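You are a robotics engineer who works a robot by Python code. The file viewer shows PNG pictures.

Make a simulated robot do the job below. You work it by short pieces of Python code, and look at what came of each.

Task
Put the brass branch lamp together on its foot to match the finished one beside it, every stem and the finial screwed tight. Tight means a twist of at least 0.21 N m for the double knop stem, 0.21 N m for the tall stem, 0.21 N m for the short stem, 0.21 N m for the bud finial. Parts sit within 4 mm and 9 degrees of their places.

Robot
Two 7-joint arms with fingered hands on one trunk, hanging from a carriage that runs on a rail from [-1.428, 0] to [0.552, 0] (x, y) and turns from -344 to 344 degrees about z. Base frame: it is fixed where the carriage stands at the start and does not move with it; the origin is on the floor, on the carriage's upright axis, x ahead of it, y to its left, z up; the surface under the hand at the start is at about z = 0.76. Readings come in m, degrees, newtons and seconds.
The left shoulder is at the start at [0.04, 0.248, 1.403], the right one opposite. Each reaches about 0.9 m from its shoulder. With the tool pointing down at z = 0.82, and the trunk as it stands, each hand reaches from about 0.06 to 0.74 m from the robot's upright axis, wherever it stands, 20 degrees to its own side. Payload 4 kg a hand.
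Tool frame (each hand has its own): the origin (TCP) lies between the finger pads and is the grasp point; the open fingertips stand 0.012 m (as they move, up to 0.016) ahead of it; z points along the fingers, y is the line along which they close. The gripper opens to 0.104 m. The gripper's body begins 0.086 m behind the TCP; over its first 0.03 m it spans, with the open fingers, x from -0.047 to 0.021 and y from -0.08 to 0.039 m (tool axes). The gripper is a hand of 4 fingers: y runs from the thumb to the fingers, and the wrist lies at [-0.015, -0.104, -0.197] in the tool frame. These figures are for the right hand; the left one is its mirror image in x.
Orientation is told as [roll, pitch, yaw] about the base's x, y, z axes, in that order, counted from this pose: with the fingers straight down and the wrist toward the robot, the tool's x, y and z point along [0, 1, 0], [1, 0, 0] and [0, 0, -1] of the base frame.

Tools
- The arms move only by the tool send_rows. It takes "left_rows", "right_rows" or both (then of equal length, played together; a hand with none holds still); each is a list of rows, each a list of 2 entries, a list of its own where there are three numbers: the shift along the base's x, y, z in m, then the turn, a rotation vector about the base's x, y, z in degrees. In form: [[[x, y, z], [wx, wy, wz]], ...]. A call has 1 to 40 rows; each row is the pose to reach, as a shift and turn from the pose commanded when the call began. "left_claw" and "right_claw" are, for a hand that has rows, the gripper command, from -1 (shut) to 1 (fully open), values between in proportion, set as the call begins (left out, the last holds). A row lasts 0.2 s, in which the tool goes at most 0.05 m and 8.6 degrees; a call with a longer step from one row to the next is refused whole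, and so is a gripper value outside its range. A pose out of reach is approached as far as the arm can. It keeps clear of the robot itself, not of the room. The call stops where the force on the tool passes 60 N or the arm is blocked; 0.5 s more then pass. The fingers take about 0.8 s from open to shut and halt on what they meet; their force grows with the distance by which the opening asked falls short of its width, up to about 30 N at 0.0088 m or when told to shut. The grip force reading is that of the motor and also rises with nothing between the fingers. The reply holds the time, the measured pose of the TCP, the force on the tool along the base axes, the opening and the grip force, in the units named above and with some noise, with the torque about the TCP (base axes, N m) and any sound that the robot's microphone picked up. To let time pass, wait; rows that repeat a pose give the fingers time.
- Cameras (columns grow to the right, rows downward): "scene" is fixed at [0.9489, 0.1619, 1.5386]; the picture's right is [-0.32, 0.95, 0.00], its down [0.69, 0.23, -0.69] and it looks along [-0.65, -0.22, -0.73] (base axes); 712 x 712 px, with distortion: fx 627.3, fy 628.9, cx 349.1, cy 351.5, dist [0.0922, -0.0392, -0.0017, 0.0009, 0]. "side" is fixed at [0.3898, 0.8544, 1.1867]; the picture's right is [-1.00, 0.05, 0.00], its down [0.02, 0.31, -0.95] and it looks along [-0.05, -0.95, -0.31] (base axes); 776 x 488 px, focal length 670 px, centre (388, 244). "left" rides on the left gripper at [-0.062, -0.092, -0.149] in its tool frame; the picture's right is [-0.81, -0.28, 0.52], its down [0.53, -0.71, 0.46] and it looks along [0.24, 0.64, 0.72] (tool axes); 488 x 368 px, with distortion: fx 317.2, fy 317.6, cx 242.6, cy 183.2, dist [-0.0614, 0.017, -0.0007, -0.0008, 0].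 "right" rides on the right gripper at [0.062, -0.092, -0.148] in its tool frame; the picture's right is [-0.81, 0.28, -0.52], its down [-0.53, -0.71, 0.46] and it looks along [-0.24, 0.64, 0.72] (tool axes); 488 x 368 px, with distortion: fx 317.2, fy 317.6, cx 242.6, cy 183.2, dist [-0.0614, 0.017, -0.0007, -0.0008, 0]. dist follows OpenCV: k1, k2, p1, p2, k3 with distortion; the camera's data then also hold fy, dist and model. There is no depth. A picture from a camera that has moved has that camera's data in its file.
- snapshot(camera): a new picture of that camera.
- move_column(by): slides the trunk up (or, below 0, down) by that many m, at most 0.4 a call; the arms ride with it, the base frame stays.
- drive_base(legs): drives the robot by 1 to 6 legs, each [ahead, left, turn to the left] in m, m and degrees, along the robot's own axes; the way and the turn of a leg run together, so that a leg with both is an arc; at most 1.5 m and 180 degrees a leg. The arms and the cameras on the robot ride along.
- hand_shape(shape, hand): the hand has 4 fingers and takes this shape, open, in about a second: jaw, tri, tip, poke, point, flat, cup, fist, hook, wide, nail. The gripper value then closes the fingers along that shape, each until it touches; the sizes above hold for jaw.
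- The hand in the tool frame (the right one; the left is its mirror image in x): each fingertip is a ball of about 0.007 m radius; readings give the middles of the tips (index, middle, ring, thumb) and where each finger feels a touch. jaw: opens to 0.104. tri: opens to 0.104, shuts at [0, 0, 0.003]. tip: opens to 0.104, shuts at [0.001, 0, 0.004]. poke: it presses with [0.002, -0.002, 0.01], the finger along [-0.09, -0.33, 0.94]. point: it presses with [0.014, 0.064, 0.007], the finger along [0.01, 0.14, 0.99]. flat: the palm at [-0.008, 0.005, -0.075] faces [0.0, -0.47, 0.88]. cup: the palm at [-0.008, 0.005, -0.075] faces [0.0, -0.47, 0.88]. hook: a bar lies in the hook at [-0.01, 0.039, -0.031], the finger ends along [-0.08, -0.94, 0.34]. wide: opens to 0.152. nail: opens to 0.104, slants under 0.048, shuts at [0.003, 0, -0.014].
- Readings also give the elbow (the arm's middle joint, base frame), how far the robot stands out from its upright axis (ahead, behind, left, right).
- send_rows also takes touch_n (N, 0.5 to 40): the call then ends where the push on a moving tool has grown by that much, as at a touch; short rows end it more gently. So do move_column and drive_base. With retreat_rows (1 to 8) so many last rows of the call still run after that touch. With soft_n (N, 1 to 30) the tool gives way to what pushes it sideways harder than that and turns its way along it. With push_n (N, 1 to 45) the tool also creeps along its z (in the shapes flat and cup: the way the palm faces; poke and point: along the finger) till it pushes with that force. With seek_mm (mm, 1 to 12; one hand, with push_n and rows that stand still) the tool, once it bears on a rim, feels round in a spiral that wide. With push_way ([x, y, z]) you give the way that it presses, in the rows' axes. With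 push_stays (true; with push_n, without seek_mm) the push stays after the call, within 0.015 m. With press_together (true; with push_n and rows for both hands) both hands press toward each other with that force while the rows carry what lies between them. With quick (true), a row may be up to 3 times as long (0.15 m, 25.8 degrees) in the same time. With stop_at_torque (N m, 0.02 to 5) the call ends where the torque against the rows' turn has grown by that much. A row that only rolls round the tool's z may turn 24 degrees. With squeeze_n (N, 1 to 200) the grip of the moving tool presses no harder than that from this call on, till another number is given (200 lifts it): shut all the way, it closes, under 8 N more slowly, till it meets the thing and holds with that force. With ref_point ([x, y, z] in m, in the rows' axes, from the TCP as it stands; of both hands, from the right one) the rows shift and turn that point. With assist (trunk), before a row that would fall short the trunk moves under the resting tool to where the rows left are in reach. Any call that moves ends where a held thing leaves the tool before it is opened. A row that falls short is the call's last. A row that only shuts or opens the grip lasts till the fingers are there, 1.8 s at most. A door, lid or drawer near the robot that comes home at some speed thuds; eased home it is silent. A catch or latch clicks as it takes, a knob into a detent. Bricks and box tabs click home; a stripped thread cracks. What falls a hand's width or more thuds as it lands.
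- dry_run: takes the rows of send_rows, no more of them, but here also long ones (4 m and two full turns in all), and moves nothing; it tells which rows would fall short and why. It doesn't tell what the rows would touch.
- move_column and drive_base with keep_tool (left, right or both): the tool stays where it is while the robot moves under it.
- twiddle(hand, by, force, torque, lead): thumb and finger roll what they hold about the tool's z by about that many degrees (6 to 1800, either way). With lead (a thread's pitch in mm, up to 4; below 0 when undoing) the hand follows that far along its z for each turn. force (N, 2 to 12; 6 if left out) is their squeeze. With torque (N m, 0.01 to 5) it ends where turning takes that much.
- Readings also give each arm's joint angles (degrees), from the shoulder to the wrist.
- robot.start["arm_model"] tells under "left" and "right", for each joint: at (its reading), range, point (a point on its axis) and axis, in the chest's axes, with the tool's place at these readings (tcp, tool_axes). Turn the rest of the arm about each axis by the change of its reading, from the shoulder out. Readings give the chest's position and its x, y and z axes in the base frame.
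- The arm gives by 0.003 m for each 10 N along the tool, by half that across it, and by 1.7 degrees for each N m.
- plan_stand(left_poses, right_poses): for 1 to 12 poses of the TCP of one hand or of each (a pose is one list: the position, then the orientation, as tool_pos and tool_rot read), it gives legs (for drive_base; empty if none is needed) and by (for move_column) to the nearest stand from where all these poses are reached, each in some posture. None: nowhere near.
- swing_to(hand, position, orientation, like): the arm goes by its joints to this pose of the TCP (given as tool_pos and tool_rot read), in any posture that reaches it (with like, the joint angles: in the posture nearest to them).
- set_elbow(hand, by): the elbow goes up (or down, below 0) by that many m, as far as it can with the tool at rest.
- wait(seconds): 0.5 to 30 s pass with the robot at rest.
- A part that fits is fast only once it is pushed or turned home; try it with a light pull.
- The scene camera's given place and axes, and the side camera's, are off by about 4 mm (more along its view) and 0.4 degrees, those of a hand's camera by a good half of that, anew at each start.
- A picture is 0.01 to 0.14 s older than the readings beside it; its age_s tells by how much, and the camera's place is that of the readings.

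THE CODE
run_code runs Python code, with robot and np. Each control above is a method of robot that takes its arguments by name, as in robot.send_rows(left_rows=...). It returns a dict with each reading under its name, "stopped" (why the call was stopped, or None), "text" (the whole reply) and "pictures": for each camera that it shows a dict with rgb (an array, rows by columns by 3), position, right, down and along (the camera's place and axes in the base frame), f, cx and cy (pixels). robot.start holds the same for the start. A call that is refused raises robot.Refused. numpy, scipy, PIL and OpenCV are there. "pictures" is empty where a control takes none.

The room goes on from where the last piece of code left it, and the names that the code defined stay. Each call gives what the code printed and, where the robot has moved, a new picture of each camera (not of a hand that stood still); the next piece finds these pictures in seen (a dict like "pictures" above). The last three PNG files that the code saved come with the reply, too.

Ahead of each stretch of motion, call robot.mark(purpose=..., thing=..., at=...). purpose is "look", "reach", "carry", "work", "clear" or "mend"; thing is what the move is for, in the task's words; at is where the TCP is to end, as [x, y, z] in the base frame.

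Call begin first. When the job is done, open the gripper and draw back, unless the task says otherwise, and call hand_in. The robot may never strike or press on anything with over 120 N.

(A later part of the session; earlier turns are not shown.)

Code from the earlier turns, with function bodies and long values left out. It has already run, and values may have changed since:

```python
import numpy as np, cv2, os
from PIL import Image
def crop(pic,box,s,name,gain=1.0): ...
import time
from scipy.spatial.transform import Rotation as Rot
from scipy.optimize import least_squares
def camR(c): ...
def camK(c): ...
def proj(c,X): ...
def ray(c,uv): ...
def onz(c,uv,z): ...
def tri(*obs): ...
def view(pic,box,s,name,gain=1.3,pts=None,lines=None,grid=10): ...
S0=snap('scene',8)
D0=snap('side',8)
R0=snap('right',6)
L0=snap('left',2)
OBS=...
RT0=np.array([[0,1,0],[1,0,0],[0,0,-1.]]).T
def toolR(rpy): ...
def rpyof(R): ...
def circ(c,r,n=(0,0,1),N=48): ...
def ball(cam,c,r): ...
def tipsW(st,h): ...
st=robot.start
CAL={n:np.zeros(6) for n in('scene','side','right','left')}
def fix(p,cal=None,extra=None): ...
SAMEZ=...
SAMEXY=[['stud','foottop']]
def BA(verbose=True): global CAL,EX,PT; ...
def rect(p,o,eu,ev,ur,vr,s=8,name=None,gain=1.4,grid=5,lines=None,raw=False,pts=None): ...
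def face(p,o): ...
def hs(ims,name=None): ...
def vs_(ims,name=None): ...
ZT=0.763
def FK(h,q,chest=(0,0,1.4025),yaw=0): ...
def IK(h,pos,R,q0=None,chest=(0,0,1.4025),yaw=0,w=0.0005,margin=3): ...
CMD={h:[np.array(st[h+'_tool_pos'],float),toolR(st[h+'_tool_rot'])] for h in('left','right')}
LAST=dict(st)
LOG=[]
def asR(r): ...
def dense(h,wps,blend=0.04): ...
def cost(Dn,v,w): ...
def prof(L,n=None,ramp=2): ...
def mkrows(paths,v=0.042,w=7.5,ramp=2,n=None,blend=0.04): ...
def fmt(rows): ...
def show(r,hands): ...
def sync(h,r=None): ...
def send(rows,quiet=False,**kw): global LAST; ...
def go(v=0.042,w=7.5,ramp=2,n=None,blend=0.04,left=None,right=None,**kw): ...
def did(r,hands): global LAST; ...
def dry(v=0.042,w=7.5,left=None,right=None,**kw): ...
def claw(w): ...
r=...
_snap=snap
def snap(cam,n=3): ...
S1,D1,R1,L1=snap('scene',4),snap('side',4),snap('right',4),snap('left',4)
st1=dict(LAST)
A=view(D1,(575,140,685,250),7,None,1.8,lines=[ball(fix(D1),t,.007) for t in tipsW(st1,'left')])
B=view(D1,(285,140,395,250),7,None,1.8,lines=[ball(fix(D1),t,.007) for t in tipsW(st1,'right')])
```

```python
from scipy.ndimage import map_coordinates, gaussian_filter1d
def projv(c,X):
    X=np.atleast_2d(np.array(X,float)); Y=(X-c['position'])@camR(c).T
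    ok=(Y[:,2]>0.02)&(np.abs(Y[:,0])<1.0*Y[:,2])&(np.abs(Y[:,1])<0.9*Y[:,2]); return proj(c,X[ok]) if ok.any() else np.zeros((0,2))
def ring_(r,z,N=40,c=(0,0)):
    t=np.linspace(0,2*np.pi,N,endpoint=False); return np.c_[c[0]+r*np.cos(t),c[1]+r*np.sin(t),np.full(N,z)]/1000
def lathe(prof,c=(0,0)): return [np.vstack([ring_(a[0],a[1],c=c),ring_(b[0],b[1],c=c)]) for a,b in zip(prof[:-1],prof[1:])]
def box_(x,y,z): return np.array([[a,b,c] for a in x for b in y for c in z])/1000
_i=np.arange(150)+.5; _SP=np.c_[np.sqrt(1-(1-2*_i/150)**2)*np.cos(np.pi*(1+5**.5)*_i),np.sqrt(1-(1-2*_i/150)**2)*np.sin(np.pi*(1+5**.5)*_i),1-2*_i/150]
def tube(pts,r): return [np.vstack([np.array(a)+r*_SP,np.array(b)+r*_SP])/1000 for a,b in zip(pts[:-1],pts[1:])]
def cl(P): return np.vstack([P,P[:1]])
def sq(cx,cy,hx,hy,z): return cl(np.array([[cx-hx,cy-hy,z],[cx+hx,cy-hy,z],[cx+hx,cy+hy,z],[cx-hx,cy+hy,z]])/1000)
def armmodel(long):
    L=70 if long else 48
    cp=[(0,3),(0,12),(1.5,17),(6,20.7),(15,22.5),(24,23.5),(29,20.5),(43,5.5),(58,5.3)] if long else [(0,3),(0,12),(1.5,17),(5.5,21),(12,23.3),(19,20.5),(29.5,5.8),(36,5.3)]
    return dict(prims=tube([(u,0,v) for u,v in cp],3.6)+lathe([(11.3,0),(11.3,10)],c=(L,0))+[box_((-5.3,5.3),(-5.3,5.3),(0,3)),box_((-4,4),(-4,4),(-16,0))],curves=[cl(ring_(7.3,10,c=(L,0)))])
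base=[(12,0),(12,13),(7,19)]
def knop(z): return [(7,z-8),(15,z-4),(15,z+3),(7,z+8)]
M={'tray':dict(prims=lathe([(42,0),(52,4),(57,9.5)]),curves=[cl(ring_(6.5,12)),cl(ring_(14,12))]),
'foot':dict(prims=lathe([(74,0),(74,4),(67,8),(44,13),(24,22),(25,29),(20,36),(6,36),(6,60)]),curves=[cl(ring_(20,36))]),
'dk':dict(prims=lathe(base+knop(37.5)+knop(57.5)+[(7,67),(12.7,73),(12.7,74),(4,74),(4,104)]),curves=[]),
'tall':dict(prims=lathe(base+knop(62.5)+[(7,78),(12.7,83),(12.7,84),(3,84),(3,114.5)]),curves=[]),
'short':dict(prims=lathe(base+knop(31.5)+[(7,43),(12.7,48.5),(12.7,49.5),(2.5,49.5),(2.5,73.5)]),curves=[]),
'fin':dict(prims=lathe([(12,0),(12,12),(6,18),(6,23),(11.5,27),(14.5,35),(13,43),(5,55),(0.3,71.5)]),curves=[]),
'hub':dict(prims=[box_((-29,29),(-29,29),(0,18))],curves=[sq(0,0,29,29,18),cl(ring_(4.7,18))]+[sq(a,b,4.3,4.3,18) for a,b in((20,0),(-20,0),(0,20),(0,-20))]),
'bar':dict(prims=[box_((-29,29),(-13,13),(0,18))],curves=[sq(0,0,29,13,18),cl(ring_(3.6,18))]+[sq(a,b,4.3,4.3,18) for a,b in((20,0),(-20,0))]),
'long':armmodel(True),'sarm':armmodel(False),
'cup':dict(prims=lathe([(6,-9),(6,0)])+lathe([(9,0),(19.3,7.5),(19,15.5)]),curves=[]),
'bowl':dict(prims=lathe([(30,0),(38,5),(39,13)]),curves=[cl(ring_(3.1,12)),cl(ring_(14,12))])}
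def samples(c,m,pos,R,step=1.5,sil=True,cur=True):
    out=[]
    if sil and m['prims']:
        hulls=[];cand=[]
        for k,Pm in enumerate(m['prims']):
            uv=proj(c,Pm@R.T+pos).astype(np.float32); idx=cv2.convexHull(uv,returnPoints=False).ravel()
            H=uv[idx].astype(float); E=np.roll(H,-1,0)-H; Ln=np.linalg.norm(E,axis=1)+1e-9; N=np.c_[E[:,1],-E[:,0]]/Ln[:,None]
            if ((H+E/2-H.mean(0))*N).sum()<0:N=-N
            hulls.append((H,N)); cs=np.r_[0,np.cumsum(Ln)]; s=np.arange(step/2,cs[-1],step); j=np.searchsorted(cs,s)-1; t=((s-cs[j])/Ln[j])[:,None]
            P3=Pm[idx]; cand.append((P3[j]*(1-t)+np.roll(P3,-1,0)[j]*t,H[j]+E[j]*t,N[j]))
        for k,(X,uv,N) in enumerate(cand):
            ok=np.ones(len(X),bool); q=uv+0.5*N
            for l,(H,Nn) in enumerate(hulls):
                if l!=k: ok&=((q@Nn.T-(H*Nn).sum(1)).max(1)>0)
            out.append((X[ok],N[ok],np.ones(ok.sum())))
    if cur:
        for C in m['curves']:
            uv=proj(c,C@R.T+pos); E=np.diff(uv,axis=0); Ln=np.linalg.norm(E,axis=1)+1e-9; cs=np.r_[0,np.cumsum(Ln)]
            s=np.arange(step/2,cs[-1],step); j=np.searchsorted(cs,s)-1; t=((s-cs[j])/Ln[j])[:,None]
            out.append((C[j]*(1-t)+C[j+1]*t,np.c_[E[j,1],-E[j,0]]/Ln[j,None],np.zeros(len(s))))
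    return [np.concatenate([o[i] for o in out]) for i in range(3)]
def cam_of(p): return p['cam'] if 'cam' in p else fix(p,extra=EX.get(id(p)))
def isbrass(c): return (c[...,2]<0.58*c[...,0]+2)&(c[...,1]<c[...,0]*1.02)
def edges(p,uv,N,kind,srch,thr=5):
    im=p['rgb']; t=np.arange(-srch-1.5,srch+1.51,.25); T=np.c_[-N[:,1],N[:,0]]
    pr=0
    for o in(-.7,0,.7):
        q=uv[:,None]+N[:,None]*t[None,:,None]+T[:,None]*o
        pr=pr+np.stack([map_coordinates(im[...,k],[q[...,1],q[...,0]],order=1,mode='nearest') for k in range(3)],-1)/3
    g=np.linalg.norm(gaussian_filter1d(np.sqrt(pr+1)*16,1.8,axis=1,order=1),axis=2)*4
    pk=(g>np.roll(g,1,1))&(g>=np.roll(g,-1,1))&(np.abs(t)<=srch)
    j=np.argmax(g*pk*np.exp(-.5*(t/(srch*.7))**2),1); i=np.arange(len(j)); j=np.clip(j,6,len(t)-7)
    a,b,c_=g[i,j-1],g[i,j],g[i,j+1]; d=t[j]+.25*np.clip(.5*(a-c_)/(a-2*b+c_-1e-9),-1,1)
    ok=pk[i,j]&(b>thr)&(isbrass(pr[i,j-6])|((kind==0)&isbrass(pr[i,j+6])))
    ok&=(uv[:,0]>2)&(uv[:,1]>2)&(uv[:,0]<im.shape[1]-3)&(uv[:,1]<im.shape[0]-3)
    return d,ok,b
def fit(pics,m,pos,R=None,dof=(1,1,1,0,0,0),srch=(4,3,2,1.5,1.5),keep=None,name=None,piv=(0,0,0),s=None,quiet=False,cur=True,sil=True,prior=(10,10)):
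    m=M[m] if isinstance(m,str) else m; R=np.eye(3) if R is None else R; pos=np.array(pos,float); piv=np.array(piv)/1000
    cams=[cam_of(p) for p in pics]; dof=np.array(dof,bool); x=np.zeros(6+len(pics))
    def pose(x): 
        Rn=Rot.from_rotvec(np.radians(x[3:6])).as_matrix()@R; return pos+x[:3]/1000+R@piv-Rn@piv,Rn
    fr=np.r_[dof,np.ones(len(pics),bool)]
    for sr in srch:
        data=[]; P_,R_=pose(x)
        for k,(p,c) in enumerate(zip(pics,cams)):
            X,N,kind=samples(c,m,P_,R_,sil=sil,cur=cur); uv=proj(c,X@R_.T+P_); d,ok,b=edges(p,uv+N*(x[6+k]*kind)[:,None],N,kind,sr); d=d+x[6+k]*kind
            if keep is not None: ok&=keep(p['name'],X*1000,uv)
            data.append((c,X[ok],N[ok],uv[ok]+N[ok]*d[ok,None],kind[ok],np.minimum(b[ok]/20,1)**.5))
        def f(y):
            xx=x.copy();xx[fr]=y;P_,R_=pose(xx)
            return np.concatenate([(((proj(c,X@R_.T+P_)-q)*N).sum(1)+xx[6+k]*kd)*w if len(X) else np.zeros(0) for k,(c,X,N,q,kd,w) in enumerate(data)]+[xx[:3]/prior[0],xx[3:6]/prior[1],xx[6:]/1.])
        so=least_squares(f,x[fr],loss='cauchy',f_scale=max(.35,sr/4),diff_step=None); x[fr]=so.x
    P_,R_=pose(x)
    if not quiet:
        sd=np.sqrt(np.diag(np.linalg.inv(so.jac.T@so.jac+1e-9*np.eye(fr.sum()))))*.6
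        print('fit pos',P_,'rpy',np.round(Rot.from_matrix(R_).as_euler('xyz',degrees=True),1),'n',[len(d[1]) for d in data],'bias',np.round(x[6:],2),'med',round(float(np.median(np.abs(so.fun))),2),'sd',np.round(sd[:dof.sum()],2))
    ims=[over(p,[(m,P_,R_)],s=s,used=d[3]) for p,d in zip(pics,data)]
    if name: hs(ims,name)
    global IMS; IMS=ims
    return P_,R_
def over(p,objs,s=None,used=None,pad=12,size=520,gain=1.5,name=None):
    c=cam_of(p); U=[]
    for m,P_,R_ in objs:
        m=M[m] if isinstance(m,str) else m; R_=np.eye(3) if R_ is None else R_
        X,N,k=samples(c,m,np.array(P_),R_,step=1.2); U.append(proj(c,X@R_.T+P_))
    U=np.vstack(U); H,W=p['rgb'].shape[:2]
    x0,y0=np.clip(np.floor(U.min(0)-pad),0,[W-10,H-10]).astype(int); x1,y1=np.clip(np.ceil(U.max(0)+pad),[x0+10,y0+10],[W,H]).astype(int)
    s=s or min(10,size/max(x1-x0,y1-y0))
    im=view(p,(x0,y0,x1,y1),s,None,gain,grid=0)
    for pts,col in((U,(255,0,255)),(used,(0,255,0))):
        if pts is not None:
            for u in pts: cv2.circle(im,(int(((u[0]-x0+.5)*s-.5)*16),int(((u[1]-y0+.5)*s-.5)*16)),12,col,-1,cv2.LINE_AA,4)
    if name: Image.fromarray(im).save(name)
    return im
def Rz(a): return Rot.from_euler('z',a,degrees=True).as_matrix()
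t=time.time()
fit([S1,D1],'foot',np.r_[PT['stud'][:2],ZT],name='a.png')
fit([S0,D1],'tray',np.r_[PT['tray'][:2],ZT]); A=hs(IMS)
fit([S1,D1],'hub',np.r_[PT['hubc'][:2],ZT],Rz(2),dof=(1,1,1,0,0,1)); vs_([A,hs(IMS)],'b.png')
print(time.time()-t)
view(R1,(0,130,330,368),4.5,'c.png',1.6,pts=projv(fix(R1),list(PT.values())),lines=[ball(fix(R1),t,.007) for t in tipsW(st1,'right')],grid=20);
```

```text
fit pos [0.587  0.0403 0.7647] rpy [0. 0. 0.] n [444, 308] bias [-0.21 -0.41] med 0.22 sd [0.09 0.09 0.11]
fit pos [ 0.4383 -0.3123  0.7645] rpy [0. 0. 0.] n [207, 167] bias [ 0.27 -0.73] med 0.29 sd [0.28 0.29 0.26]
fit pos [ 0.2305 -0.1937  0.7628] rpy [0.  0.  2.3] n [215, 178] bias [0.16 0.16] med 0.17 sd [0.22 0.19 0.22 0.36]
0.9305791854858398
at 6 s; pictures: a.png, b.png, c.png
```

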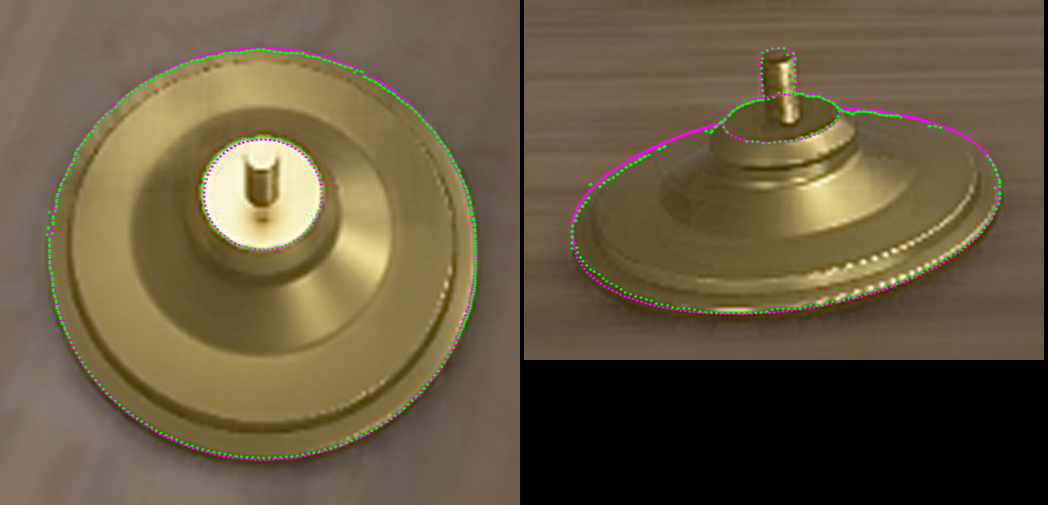

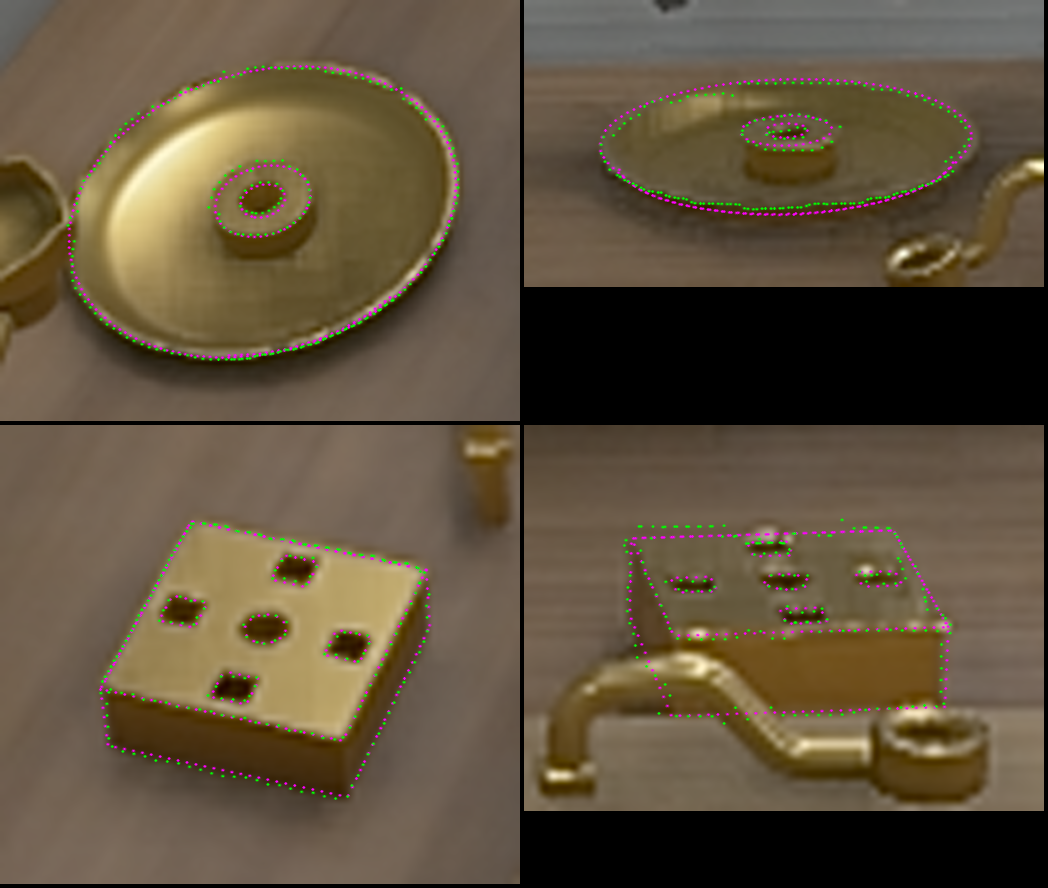

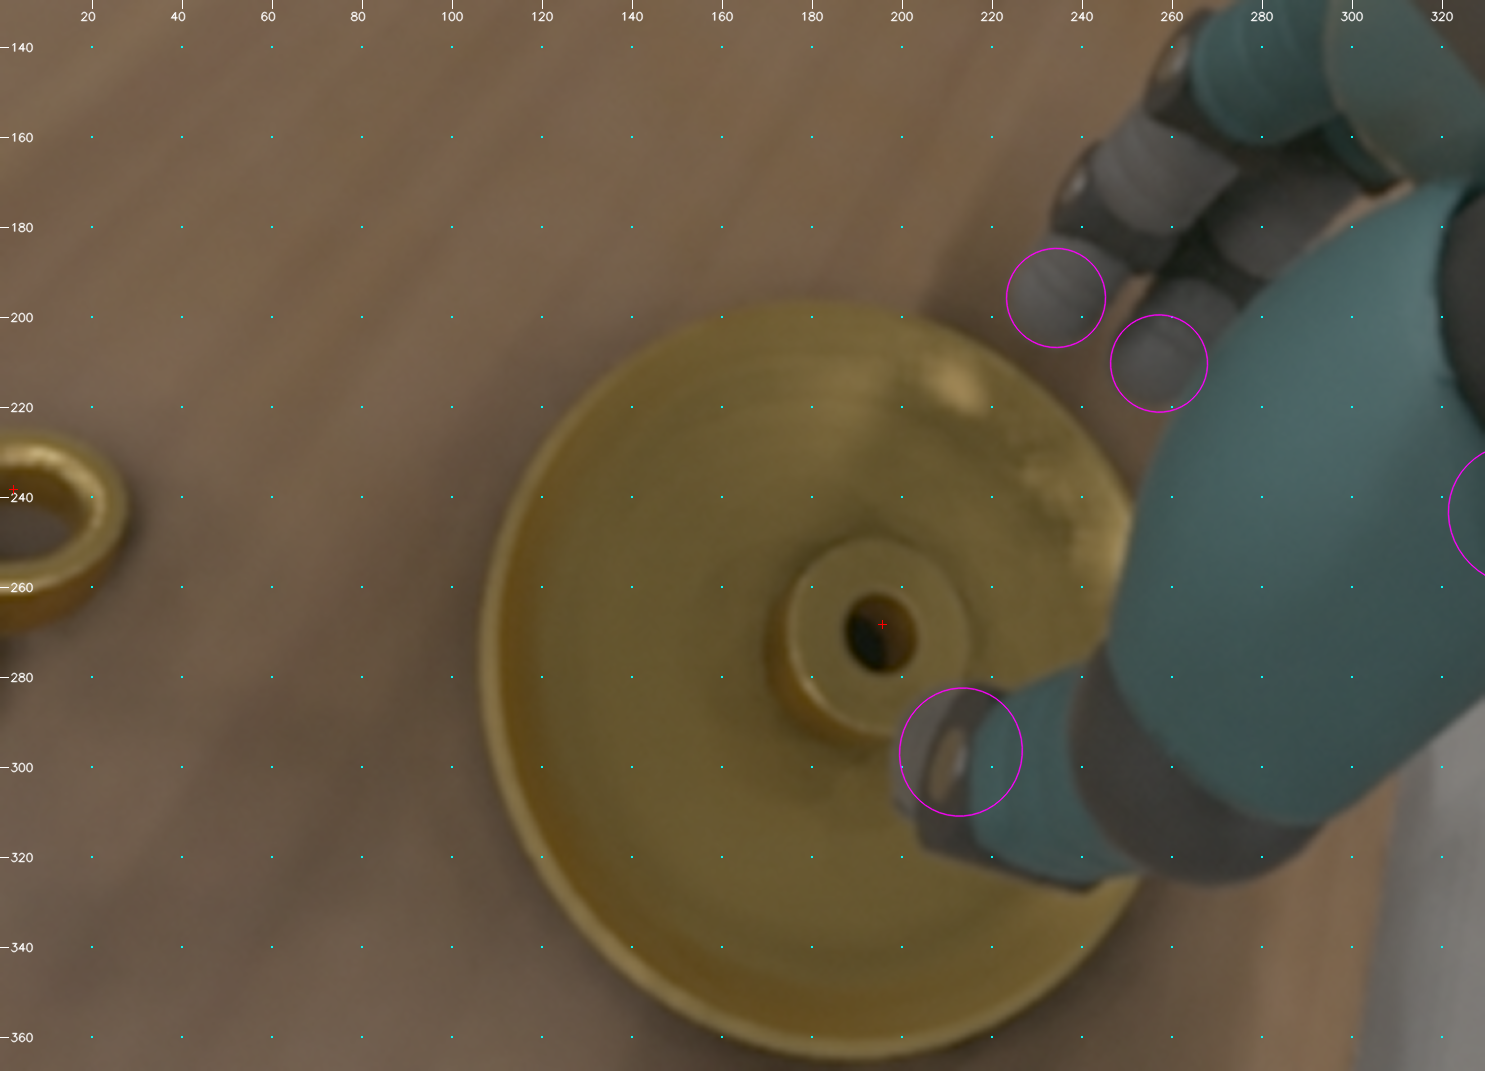

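```python
# hand cameras: true tool pose * mount. Each hand picture is a station with its own true tool pose.
MOUNT={}
for h,p,s_ in(('right',R0,st),('left',L0,st)):
    MOUNT[h]=[np.array([0.0625 if h=='right' else -0.0622,-0.0925,-0.148 if h=='right' else -0.1493]),camR(p)@toolR(s_[h+'_tool_rot'])]
    p['tool']=[np.array(s_[h+'_tool_pos']),toolR(s_[h+'_tool_rot'])]; p['tips']=np.array(s_[h+'_fingertips']); p['q']=np.array(s_[h+'_joint angles'])
R0['cmd']=[np.array([0.4323,-0.1585,1.0360]),RT0]; L0['cmd']=[np.array([0.5807,0.3023,0.9958]),RT0]
def truepose(p,ex=None):
    ex=EX.get(id(p),np.zeros(6)) if ex is None else ex
    return (p['cmd'][0]+p['tool'][0])/2+ex[:3],Rot.from_rotvec(ex[3:]).as_matrix()@p['tool'][1]
def fix(p,cal=None,extra=None):
    d=(cal or CAL)[p['name']]; q=dict(p)
    if p['name'] in MOUNT:
        tp,tR=truepose(p,extra); m=MOUNT[p['name']]; pos=tp+tR@m[0]; R=m[1]@tR.T
    else: pos=np.array(p['position']); R=camR(p)
    q['position']=pos+R.T@d[:3]; q['right'],q['down'],q['along']=Rot.from_rotvec(d[3:]).as_matrix()@R
    return q
TIPS=[(R0,0,[(S0,(222.5,314.8)),(D0,(286.5,131.6)),(R0,(249.5,168.5))]),(R0,3,[(S0,(259.2,252.8)),(D0,(365.0,130.4))]),(R0,1,[(R0,(269,182))]),
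(L0,0,[(S0,(606,567.3)),(D0,(68.7,259)),(L0,(231.3,171.0))]),(L0,1,[(L0,(212.5,184))]),(L0,3,[(D0,(204.3,259.2))]),(L0,2,[(D0,(47.7,269.6))]),
(R1,0,[(R1,(234.3,195.5)),(D1,(311.5,234))]),(R1,1,[(R1,(257,210.3))]),(R1,3,[(D1,(347.6,232.2))]),
(L1,0,[(L1,(233.2,202.8)),(D1,(594.5,224.8))]),(L1,3,[(D1,(646.8,231.2))]),(L1,2,[(D1,(627,189.7))])]
for k,uv in {'tray':(239.25,27.9),'bowl':(453.1,55.1),'hubc':(281.6,93.1),'hub+x':(270.6,91.4),'hub-x':(292.9,95.1),'hub-y':(289.1,81.6),'hub+y':(273.9,104.6),'ringD':(374.4,112.1),'bc1':(211.1,125.6),'b1':(262.9,176.4),'ringA':(233.9,159.4),'ringB':(266.4,221.4),'ringC':(256.4,267.4),'tall':(326.6,169.1),'dk':(274.4,262.6)}.items(): OBS[k].append((L1,uv))
OBS['bc4']=[(S0,(376.5,245.3)),(L1,(422.9,212.6))]; SAMEZ[0].append('bc4')
OBS['tray'].append((R1,(195.3,270.3)))
OBS['foottop']=[(S0,(352.1,529.8)),(D0,(207.9,331.3))]; OBS['stud'][1]=(D0,(206.8,314.0))
OBS['reffin'].append((D1,(181.0,47.5)))
def BA(verbose=True,sp=.0015,sr=.15):
    global CAL,PT,EX
    names=list(OBS); cams=list(CAL); hp=[]
    def add(p):
        if p['name'] in MOUNT and not any(p is q for q in hp): hp.append(p)
    for o in list(OBS.values())+[k[2] for k in TIPS]:
        for p,uv in o: add(p)
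    for k in TIPS: add(k[0])
    X0=[tri(*[(fix(p),uv) for p,uv in OBS[n]])[0] for n in names]+[truepose(k[0])[0]+truepose(k[0])[1]@k[0]['tips'][k[1]] for k in TIPS]
    allobs=[OBS[n] for n in names]+[k[2] for k in TIPS]; pics=[];by={}
    for i,o in enumerate(allobs):
        for p,uv in o:
            if id(p) not in by: by[id(p)]=[];pics.append(p)
            by[id(p)].append((i,uv))
    x0=np.r_[np.concatenate([CAL[c] for c in cams]),np.concatenate([EX.get(id(p),np.zeros(6)) for p in hp]),np.ravel(X0)]; nh=len(hp)
    def unpack(x): return {c:x[6*i:6*i+6] for i,c in enumerate(cams)},{id(p):x[24+6*i:30+6*i] for i,p in enumerate(hp)},x[24+6*nh:].reshape(-1,3)
    def res(x,det=False):
        cal,ex,X=unpack(x); r=[];Dd=[]
        for p in pics:
            idx=[i for i,_ in by[id(p)]];uv=np.array([u for _,u in by[id(p)]])
            e=proj(fix(p,cal,ex.get(id(p))),X[idx])-uv
            sg=np.array([0.35 if i<len(names) else 0.6 for i in idx])*(1.4 if p['name'] in MOUNT else 1)
            r.append((e/sg[:,None]).ravel())
            if det: Dd+=[(p['name'],names[i] if i<len(names) else 'K%d'%(i-len(names)),np.round(q,1)) for i,q in zip(idx,e)]
        if det: return Dd
        for c in cams: r.append(cal[c]/(np.r_[.003,.003,.005,[np.radians(.35)]*3]*(0.7 if c in MOUNT else 1)))
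        for e in ex.values(): r.append(e/np.r_[[sp]*3,[np.radians(sr)]*3])
        for j,k in enumerate(TIPS):
            tp,tR=truepose(k[0],ex[id(k[0])]); r.append((X[len(names)+j]-tp-tR@k[0]['tips'][k[1]])/.0005)
        for g in SAMEZ:
            z=np.array([X[names.index(n)][2] for n in g]); r.append((z-z.mean())/.0001)
        for g in SAMEXY:
            z=np.array([X[names.index(n)][:2] for n in g]); r.append(((z-z.mean(0))/.0002).ravel())
        return np.concatenate(r)
    s=least_squares(res,x0,x_scale=0.001,loss='soft_l1',f_scale=2,max_nfev=30)
    CAL,E_,X=unpack(s.x); EX.update(E_); PT={n:X[i] for i,n in enumerate(names)}
    if verbose:
        for c in cams: print(c,CAL[c][:3]*1000,np.degrees(CAL[c][3:]))
        print([d for d in res(s.x,True) if np.abs(d[2]).max()>0.9])
        for p in hp: print(p['name'],p['cmd'][0],'true-cmd',np.round((truepose(p)[0]-p['cmd'][0])*1000,1),'true-read',np.round((truepose(p)[0]-p['tool'][0])*1000,1),'rot',np.round(np.degrees(EX[id(p)][3:]),2))
EX={}
BA()
for k,v in PT.items(): print(k,v)
view(D1,(110,35,275,305),5,'a.png',1.4);
```

```text
scene [-1.9184 -3.24   -2.4767] [0.3597 0.2159 0.0857]
side [ 0.8923  2.018  -0.1047] [-0.0269  0.0234  0.0774]
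right [3.1592 0.153  3.5156] [ 0.286  -0.2691 -0.1725]
left [-0.2212 -0.9071  3.0704] [ 0.2206 -0.0015 -0.0988]
[('scene', 'K3', array([-0.1, -1.3])), ('right', 'stud', array([ 0.5, -1. ]))]
right [ 0.4323 -0.1585  1.036 ] true-cmd [0.2 0.  0.6] true-read [-0.2  0.3 -0.3] rot [-0.01  0.01 -0.12]
left [ 0.031 -0.005  0.925] true-cmd [-0.9 -0.1  0.3] true-read [2.1 0.3 0.8] rot [0.06 0.02 0.03]
right [ 0.436 -0.314  0.83 ] true-cmd [ 0.9  0.1 -0.5] true-read [0.  0.3 0.3] rot [ 0.   -0.01 -0.  ]
left [0.5807 0.3023 0.9958] true-cmd [-0.7  0.  -0.9] true-read [-0.7 -0.4 -0.6] rot [0.01 0.01 0.01]
stud [0.5857 0.0394 0.8245]
foottop [0.586  0.0395 0.7999]
tall [ 0.0298 -0.0745  0.8987]
dk [ 0.0296 -0.0051  0.8892]
short [0.0293 0.0637 0.8581]
fin [0.0295 0.1292 0.8559]
b1 [ 0.1691 -0.0748  0.7845]
b2 [ 0.2886 -0.0302  0.7845]
b3 [0.2886 0.015  0.7845]
b4 [0.2782 0.0698 0.7845]
b5 [0.1487 0.1297 0.7845]
b6 [0.2133 0.1297 0.7845]
bc1 [ 0.3134 -0.1094  0.7845]
bc2 [0.3129 0.1648 0.7845]
bc3 [-0.0051  0.1641  0.7846]
hubc [ 0.23   -0.1938  0.781 ]
hub-x [ 0.2096 -0.1945  0.781 ]
hub+x [ 0.2503 -0.1927  0.781 ]
hub+y [ 0.2291 -0.1734  0.781 ]
hub-y [ 0.2306 -0.2141  0.781 ]
bowl [ 0.0496 -0.2907  0.7746]
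tray [ 0.4355 -0.3145  0.775 ]
bar+x [ 0.2685 -0.3778  0.7816]
ringS [ 0.3967 -0.2065  0.7749]
ringA [ 0.2184 -0.0755  0.7947]
ringB [ 0.1211 -0.0302  0.7947]
ringC [0.0994 0.0145 0.7947]
ringD [ 0.0944 -0.2007  0.7735]
reffin [ 0.6561 -0.241   1.151 ]
bc4 [-0.0052 -0.1089  0.7845]
at 6 s; pictures: a.png
```

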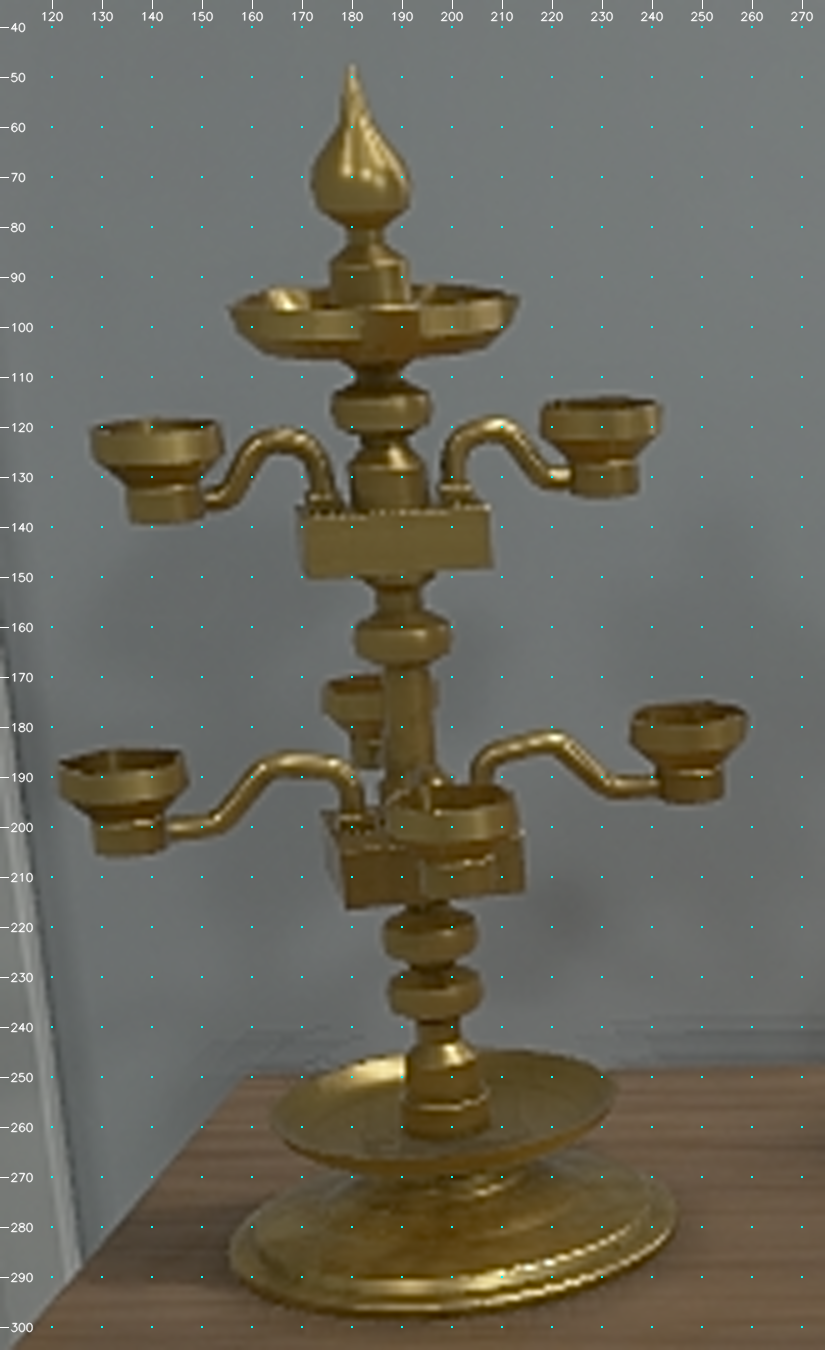

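```python
BIAS={h:np.array(LAST[h+'_tool_pos'])-CMD[h][0] for h in CMD}
def sync(h,r=None):
    r=r or LAST; CMD[h]=[np.array(r[h+'_tool_pos'],float)-BIAS[h],toolR(r[h+'_tool_rot'])]
def send(rows,quiet=False,**kw):
    global LAST
    r=robot.send_rows(**{h+'_rows':fmt(x) for h,x in rows.items()},**kw)
    LAST={**LAST,**r}; LOG.append(r)
    for h,x in rows.items():
        if r['stopped'] or any(k in kw for k in('push_n','soft_n')): sync(h,r)
        else:
            CMD[h]=[CMD[h][0]+x[-1][:3],Rot.from_rotvec(np.radians(x[-1][3:])).as_matrix()@CMD[h][1]]
            if np.linalg.norm(x[-1][:3])>0.02 and np.linalg.norm(np.array(r[h+'_tool_pos'])-CMD[h][0])<0.006: BIAS[h]=np.array(r[h+'_tool_pos'])-CMD[h][0]
    if not quiet: show(r,rows)
    return r
def truepose(p,ex=None):
    ex=EX.get(id(p),np.zeros(6)) if ex is None else ex
    if not p.get('new'): return (p['cmd'][0]+p['tool'][0])/2+ex[:3],Rot.from_rotvec(ex[3:]).as_matrix()@p['tool'][1]
    return p['cmd'][0]+OFF[p['name']]+ex[:3],Rot.from_rotvec(ex[3:]).as_matrix()@p['tool'][1]
OFF={'right':np.array([.0005,0,0]),'left':np.array([-.0008,0,-.0003])}
KEEP=[]
def snap(cam,n=3):
    p=_snap(cam,n); p['name']=cam; KEEP.append(p)
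    if cam in('left','right'):
        p['new']=True;p['cmd']=[CMD[cam][0].copy(),CMD[cam][1].copy()]; p['tool']=[np.array(LAST[cam+'_tool_pos']),toolR(LAST[cam+'_tool_rot'])]
        p['q']=np.array(LAST[cam+'_joint angles']); p['tips']=np.array(LAST[cam+'_fingertips'])
    return p
def grip(h,c,**kw): return send({h:np.zeros((1,6))},**{h+'_claw':c},**kw)
def line(h,d,step=0.001,**kw):
    d=np.array(d,float); n=max(1,int(np.ceil(np.linalg.norm(d)/step-1e-6)))
    return send({h:np.c_[np.outer(np.arange(1,n+1)/n,d),np.zeros((n,3))]},**kw)
ZT=0.7628; ZB=0.7845
robot.mark(purpose='reach',thing='drip tray',at=[0.4356,-0.315,0.7765])
r=go(right=[([0.4356,-0.315,0.7795],None)],right_claw=claw(0.043),v=0.025)
r=line('right',[0,0,-0.005],0.001,touch_n=2)
R2=snap('right',2);D2=snap('side',2)
A=view(R2,(150,160,320,330),4,None,1.8,lines=[ball(cam_of(R2),truepose(R2)[0]+truepose(R2)[1]@t,.007) for t in R2['tips']])
B=view(D2,(295,225,370,285),10,None,1.8)
hs([A,B],'a.png');
```

```text
t 7.3 stopped: None
  right pos [0.4361, -0.3146, 0.7792] rot [0.0, 0.0, 0.0] d(mm) [ 0.5  0.4 -0.3] F [0.4, -0.6, -0.2] T [-0.01, 0.03, -0.03] w 0.0431 ff 0.0
    q [-12.9, 20.2, -6.9, 89.5, 12.2, -37.7, 10.3] elbow [0.002, -0.3549, 1.0972] tips [[0.0099, 0.028, 0.0041], [-0.0091, 0.0275, 0.0038], [-0.0248, -0.0072, -0.0555], [0.0005, -0.0296, 0.0018]]
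  | right joints allow a turn about the tool's z of: [40.0, -190.0]
t 8.7 stopped: None
  right pos [0.436, -0.3144, 0.7754] rot [0.0, 0.0, 0.0] d(mm) [0.4 0.6 0.9] F [0.4, 0.3, 1.0] T [0.0, -0.01, 0.02] w 0.0431 ff 0.1
    q [-12.7, 20.2, -7.0, 88.7, 12.2, -37.0, 10.2] elbow [0.002, -0.3549, 1.0972] tips [[0.0099, 0.028, 0.0041], [-0.0091, 0.0275, 0.0038], [-0.0248, -0.0072, -0.0555], [0.0005, -0.0296, 0.0018]]
  | right_touch: [-, [-0.0127, 0.0269, 0.0121], -, -]
  | right joints allow a turn about the tool's z of: [40.0, -190.0]
at 9 s; pictures: scene, right, side, a.png
```

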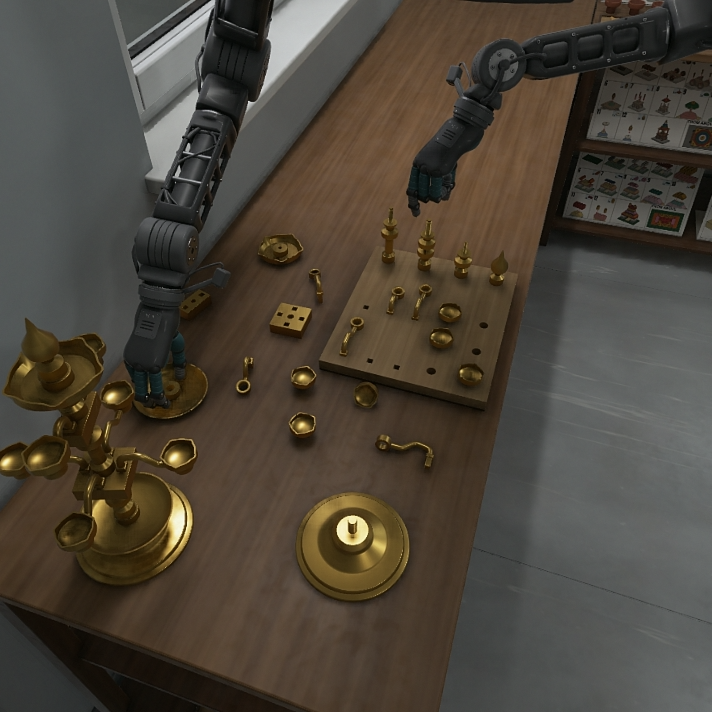

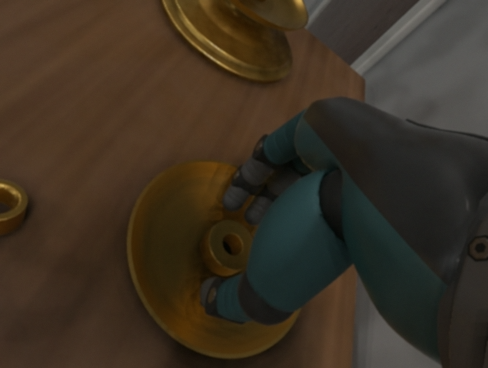

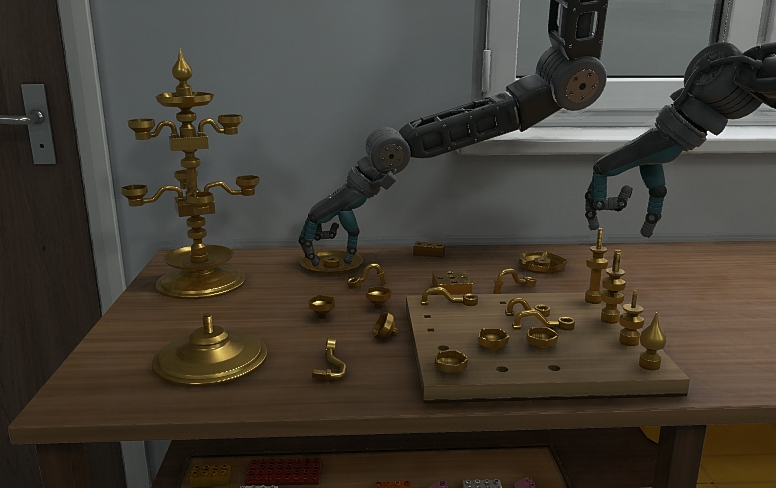

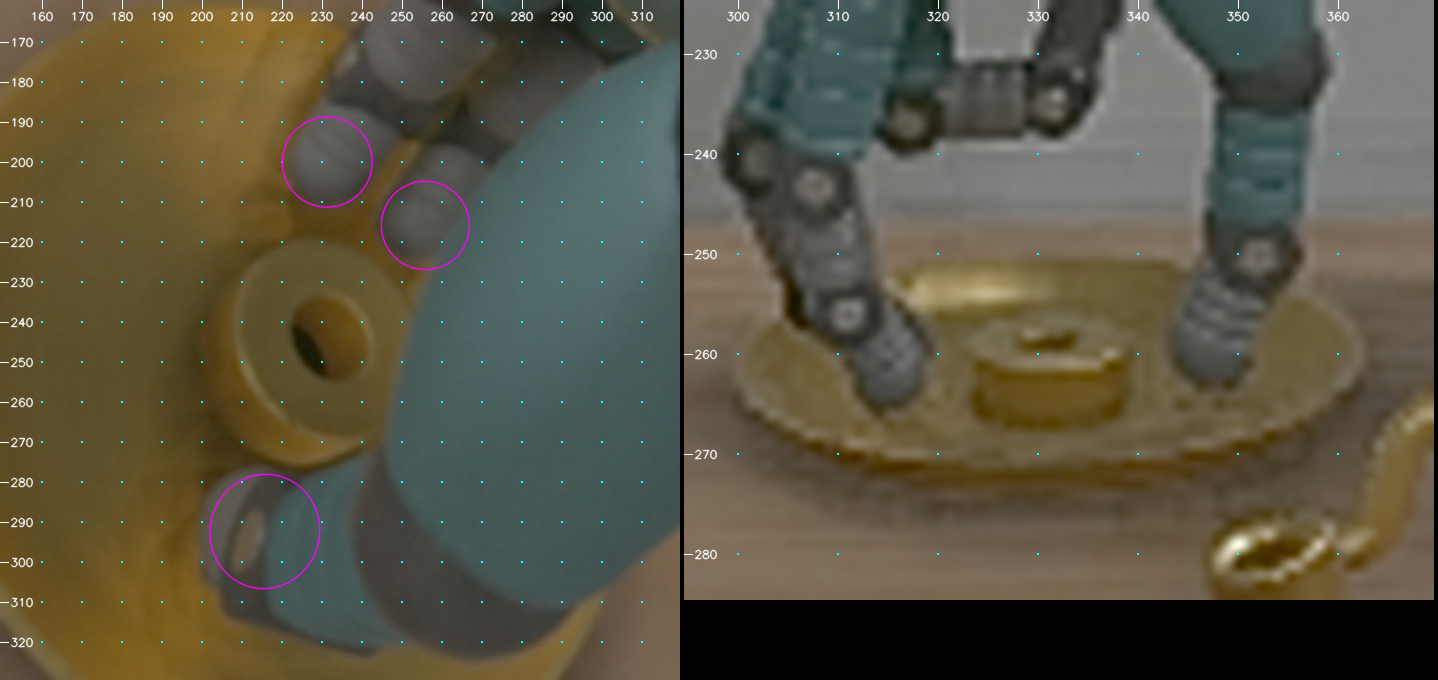

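```python
r=grip('right',-1,squeeze_n=15)
robot.mark(purpose='carry',thing='drip tray',at=[0.586,0.04,0.812])
r=go(right=[([0.4356,-0.315,0.80],None)],v=0.012)
R2=snap('right',2);D2=snap('side',2)
A=view(R2,(110,150,320,368),4,None,1.8,lines=[ball(cam_of(R2),truepose(R2)[0]+truepose(R2)[1]@t,.007) for t in R2['tips']])
B=view(D2,(295,210,370,285),9,None,1.8)
hs([A,B],'a.png');
```

```text
t 9.7 stopped: None
  right pos [0.436, -0.3142, 0.7757] rot [0.0, 0.0, 0.0] d(mm) [0.4 0.8 1.2] F [0.3, -0.7, 2.1] T [0.0, -0.06, 0.01] w 0.0228 ff 5.1
    q [-12.7, 20.2, -7.0, 88.8, 12.3, -37.2, 10.2] elbow [0.0056, -0.3551, 1.0978] tips [[0.0089, 0.0189, 0.0039], [-0.0094, 0.0185, 0.0038], [-0.0248, -0.0072, -0.0555], [0.0, -0.0216, 0.0033]]
  | left_mean force: [-0.24, -0.03, 0.12]
  | right_mean force: [-0.19, -0.03, 1.71]
  | right_touch: [[0.0077, 0.012, 0.0041], [-0.0089, 0.0132, 0.0093], -, [0.0018, -0.0166, 0.0049]]
  | right joints allow a turn about the tool's z of: [40.0, -190.0]
t 11.2 stopped: None
  right pos [0.4359, -0.3148, 0.8016] rot [0.0, 0.0, 0.0] d(mm) [0.3 0.2 1.6] F [0.2, 0.1, -2.5] T [0.02, -0.04, -0.03] w 0.0206 ff 15.3
    q [-14.2, 21.1, -6.1, 94.1, 12.5, -41.0, 10.9] elbow [-0.0055, -0.3603, 1.1033] tips [[0.0101, 0.0168, 0.0038], [-0.0091, 0.0157, 0.003], [-0.0252, -0.0049, -0.0648], [0.0003, -0.0195, 0.0032]]
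  | right_touch: [[0.0087, 0.0131, 0.0031], [-0.0078, 0.0124, 0.0031], -, [0.0006, -0.014, 0.0026]]
  | right joints allow a turn about the tool's z of: [50.0, -200.0]
at 11 s; pictures: scene, right, side, a.png
```

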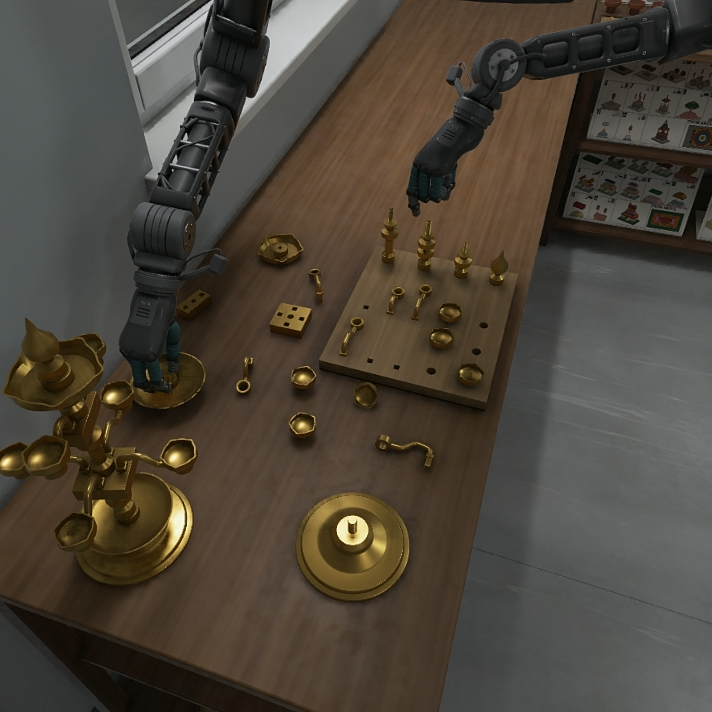

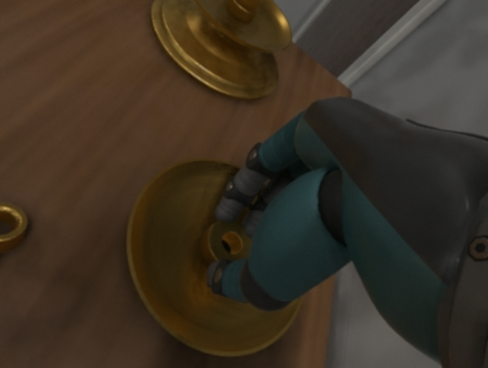

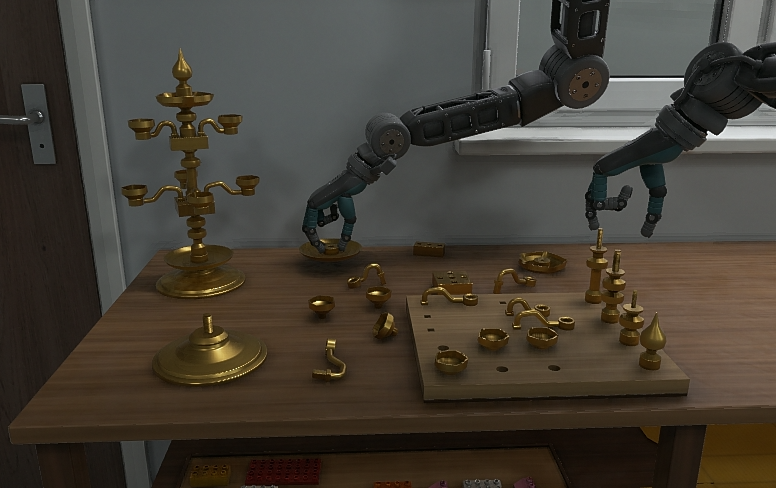

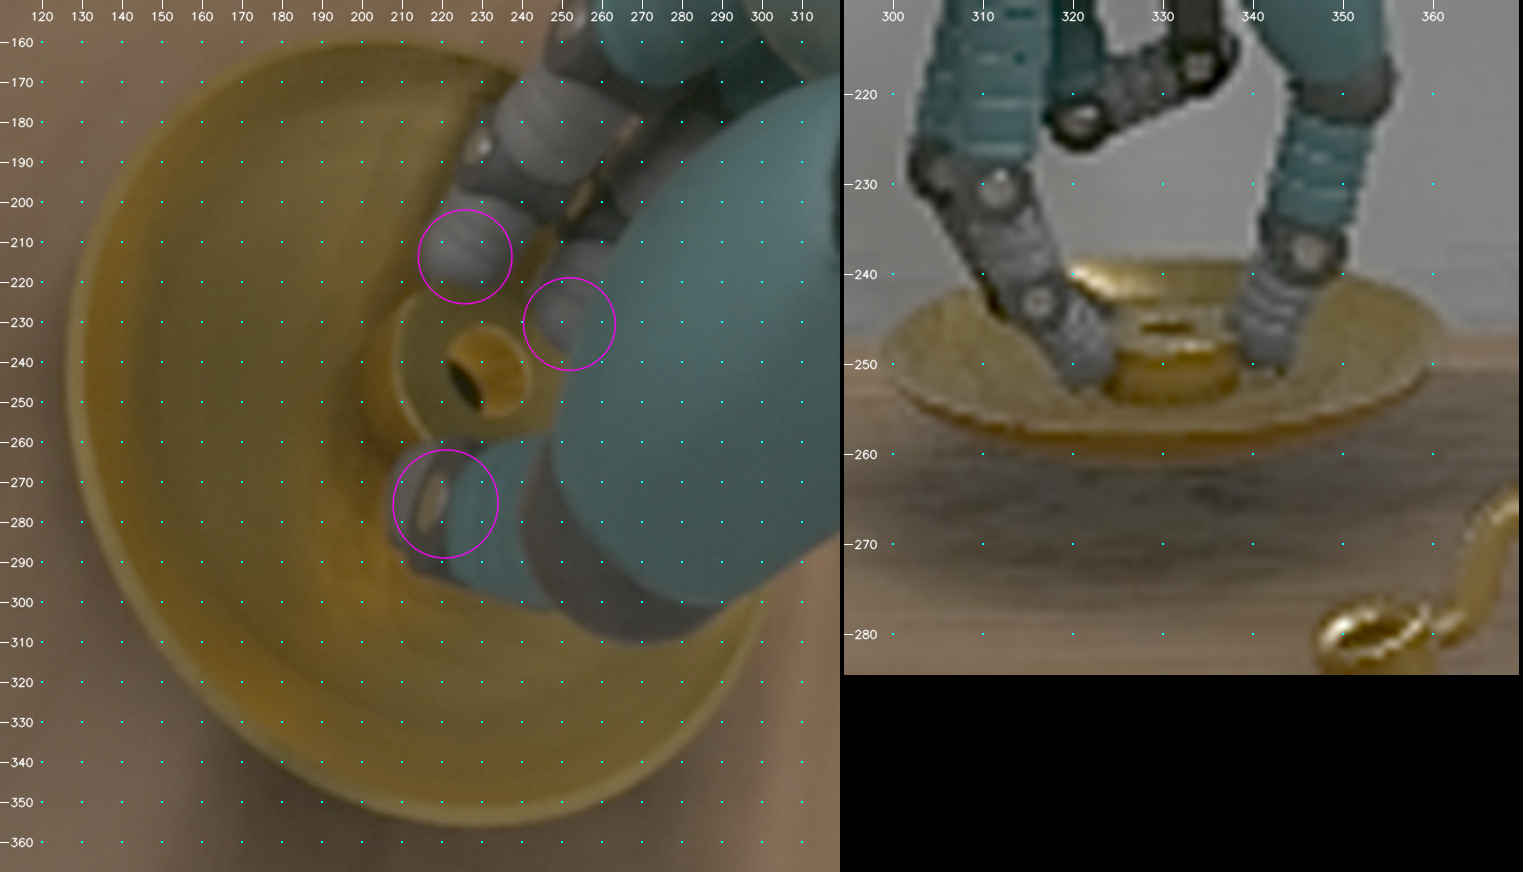

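```python
r=go(right=[([0.445,-0.27,0.85],[0,0,3]),([0.49,-0.10,0.86],[0,0,12]),([0.586,0.0395,0.858],[0,0,20],0.02),([0.586,0.0395,0.842],[0,0,20])],v=0.04)
R3,D3,S3=snap('right'),snap('side'),snap('scene')
tp,tR=truepose(R3)
P_,R_=fit([S3,D3,R3],'tray',tp+[-0.0005,0,-0.0127],dof=(1,1,1,1,1,0),name='a.png')
A=view(D3,(145,265,275,390),6,None,1.5);B=view(R3,(100,140,330,368),3.3,None,1.8);hs([A,B],'b.png');
```

```text
t 14.6 stopped: None
  right pos [0.586, 0.0405, 0.8425] rot [-0.2, -0.2, 19.7] d(mm) [0.  1.  0.5] F [-0.5, 0.1, -2.1] T [0.0, 0.01, 0.02] w 0.0201 ff 15.1
    q [31.3, -1.6, -48.9, 54.7, 5.0, -44.5, 29.2] elbow [0.2248, -0.2158, 1.1378] tips [[0.0093, 0.0177, 0.004], [-0.009, 0.0162, 0.0037], [-0.0243, -0.0056, -0.0665], [0.0003, -0.0195, 0.0032]]
  | right_touch: [[0.0078, 0.0124, 0.0039], [-0.0068, 0.0121, 0.0038], -, [0.0013, -0.0139, 0.0036]]
  | right joints allow a turn about the tool's z of: [40.0, -50.0]
fit pos [0.5853 0.0411 0.8276] rpy [0.1 1.8 0. ] n [146, 208, 334] bias [0.   1.26 0.14] med 0.23 sd [0.09 0.05 0.11 0.16 0.18]
at 15 s; pictures: scene, right, side, a.png, b.png
```

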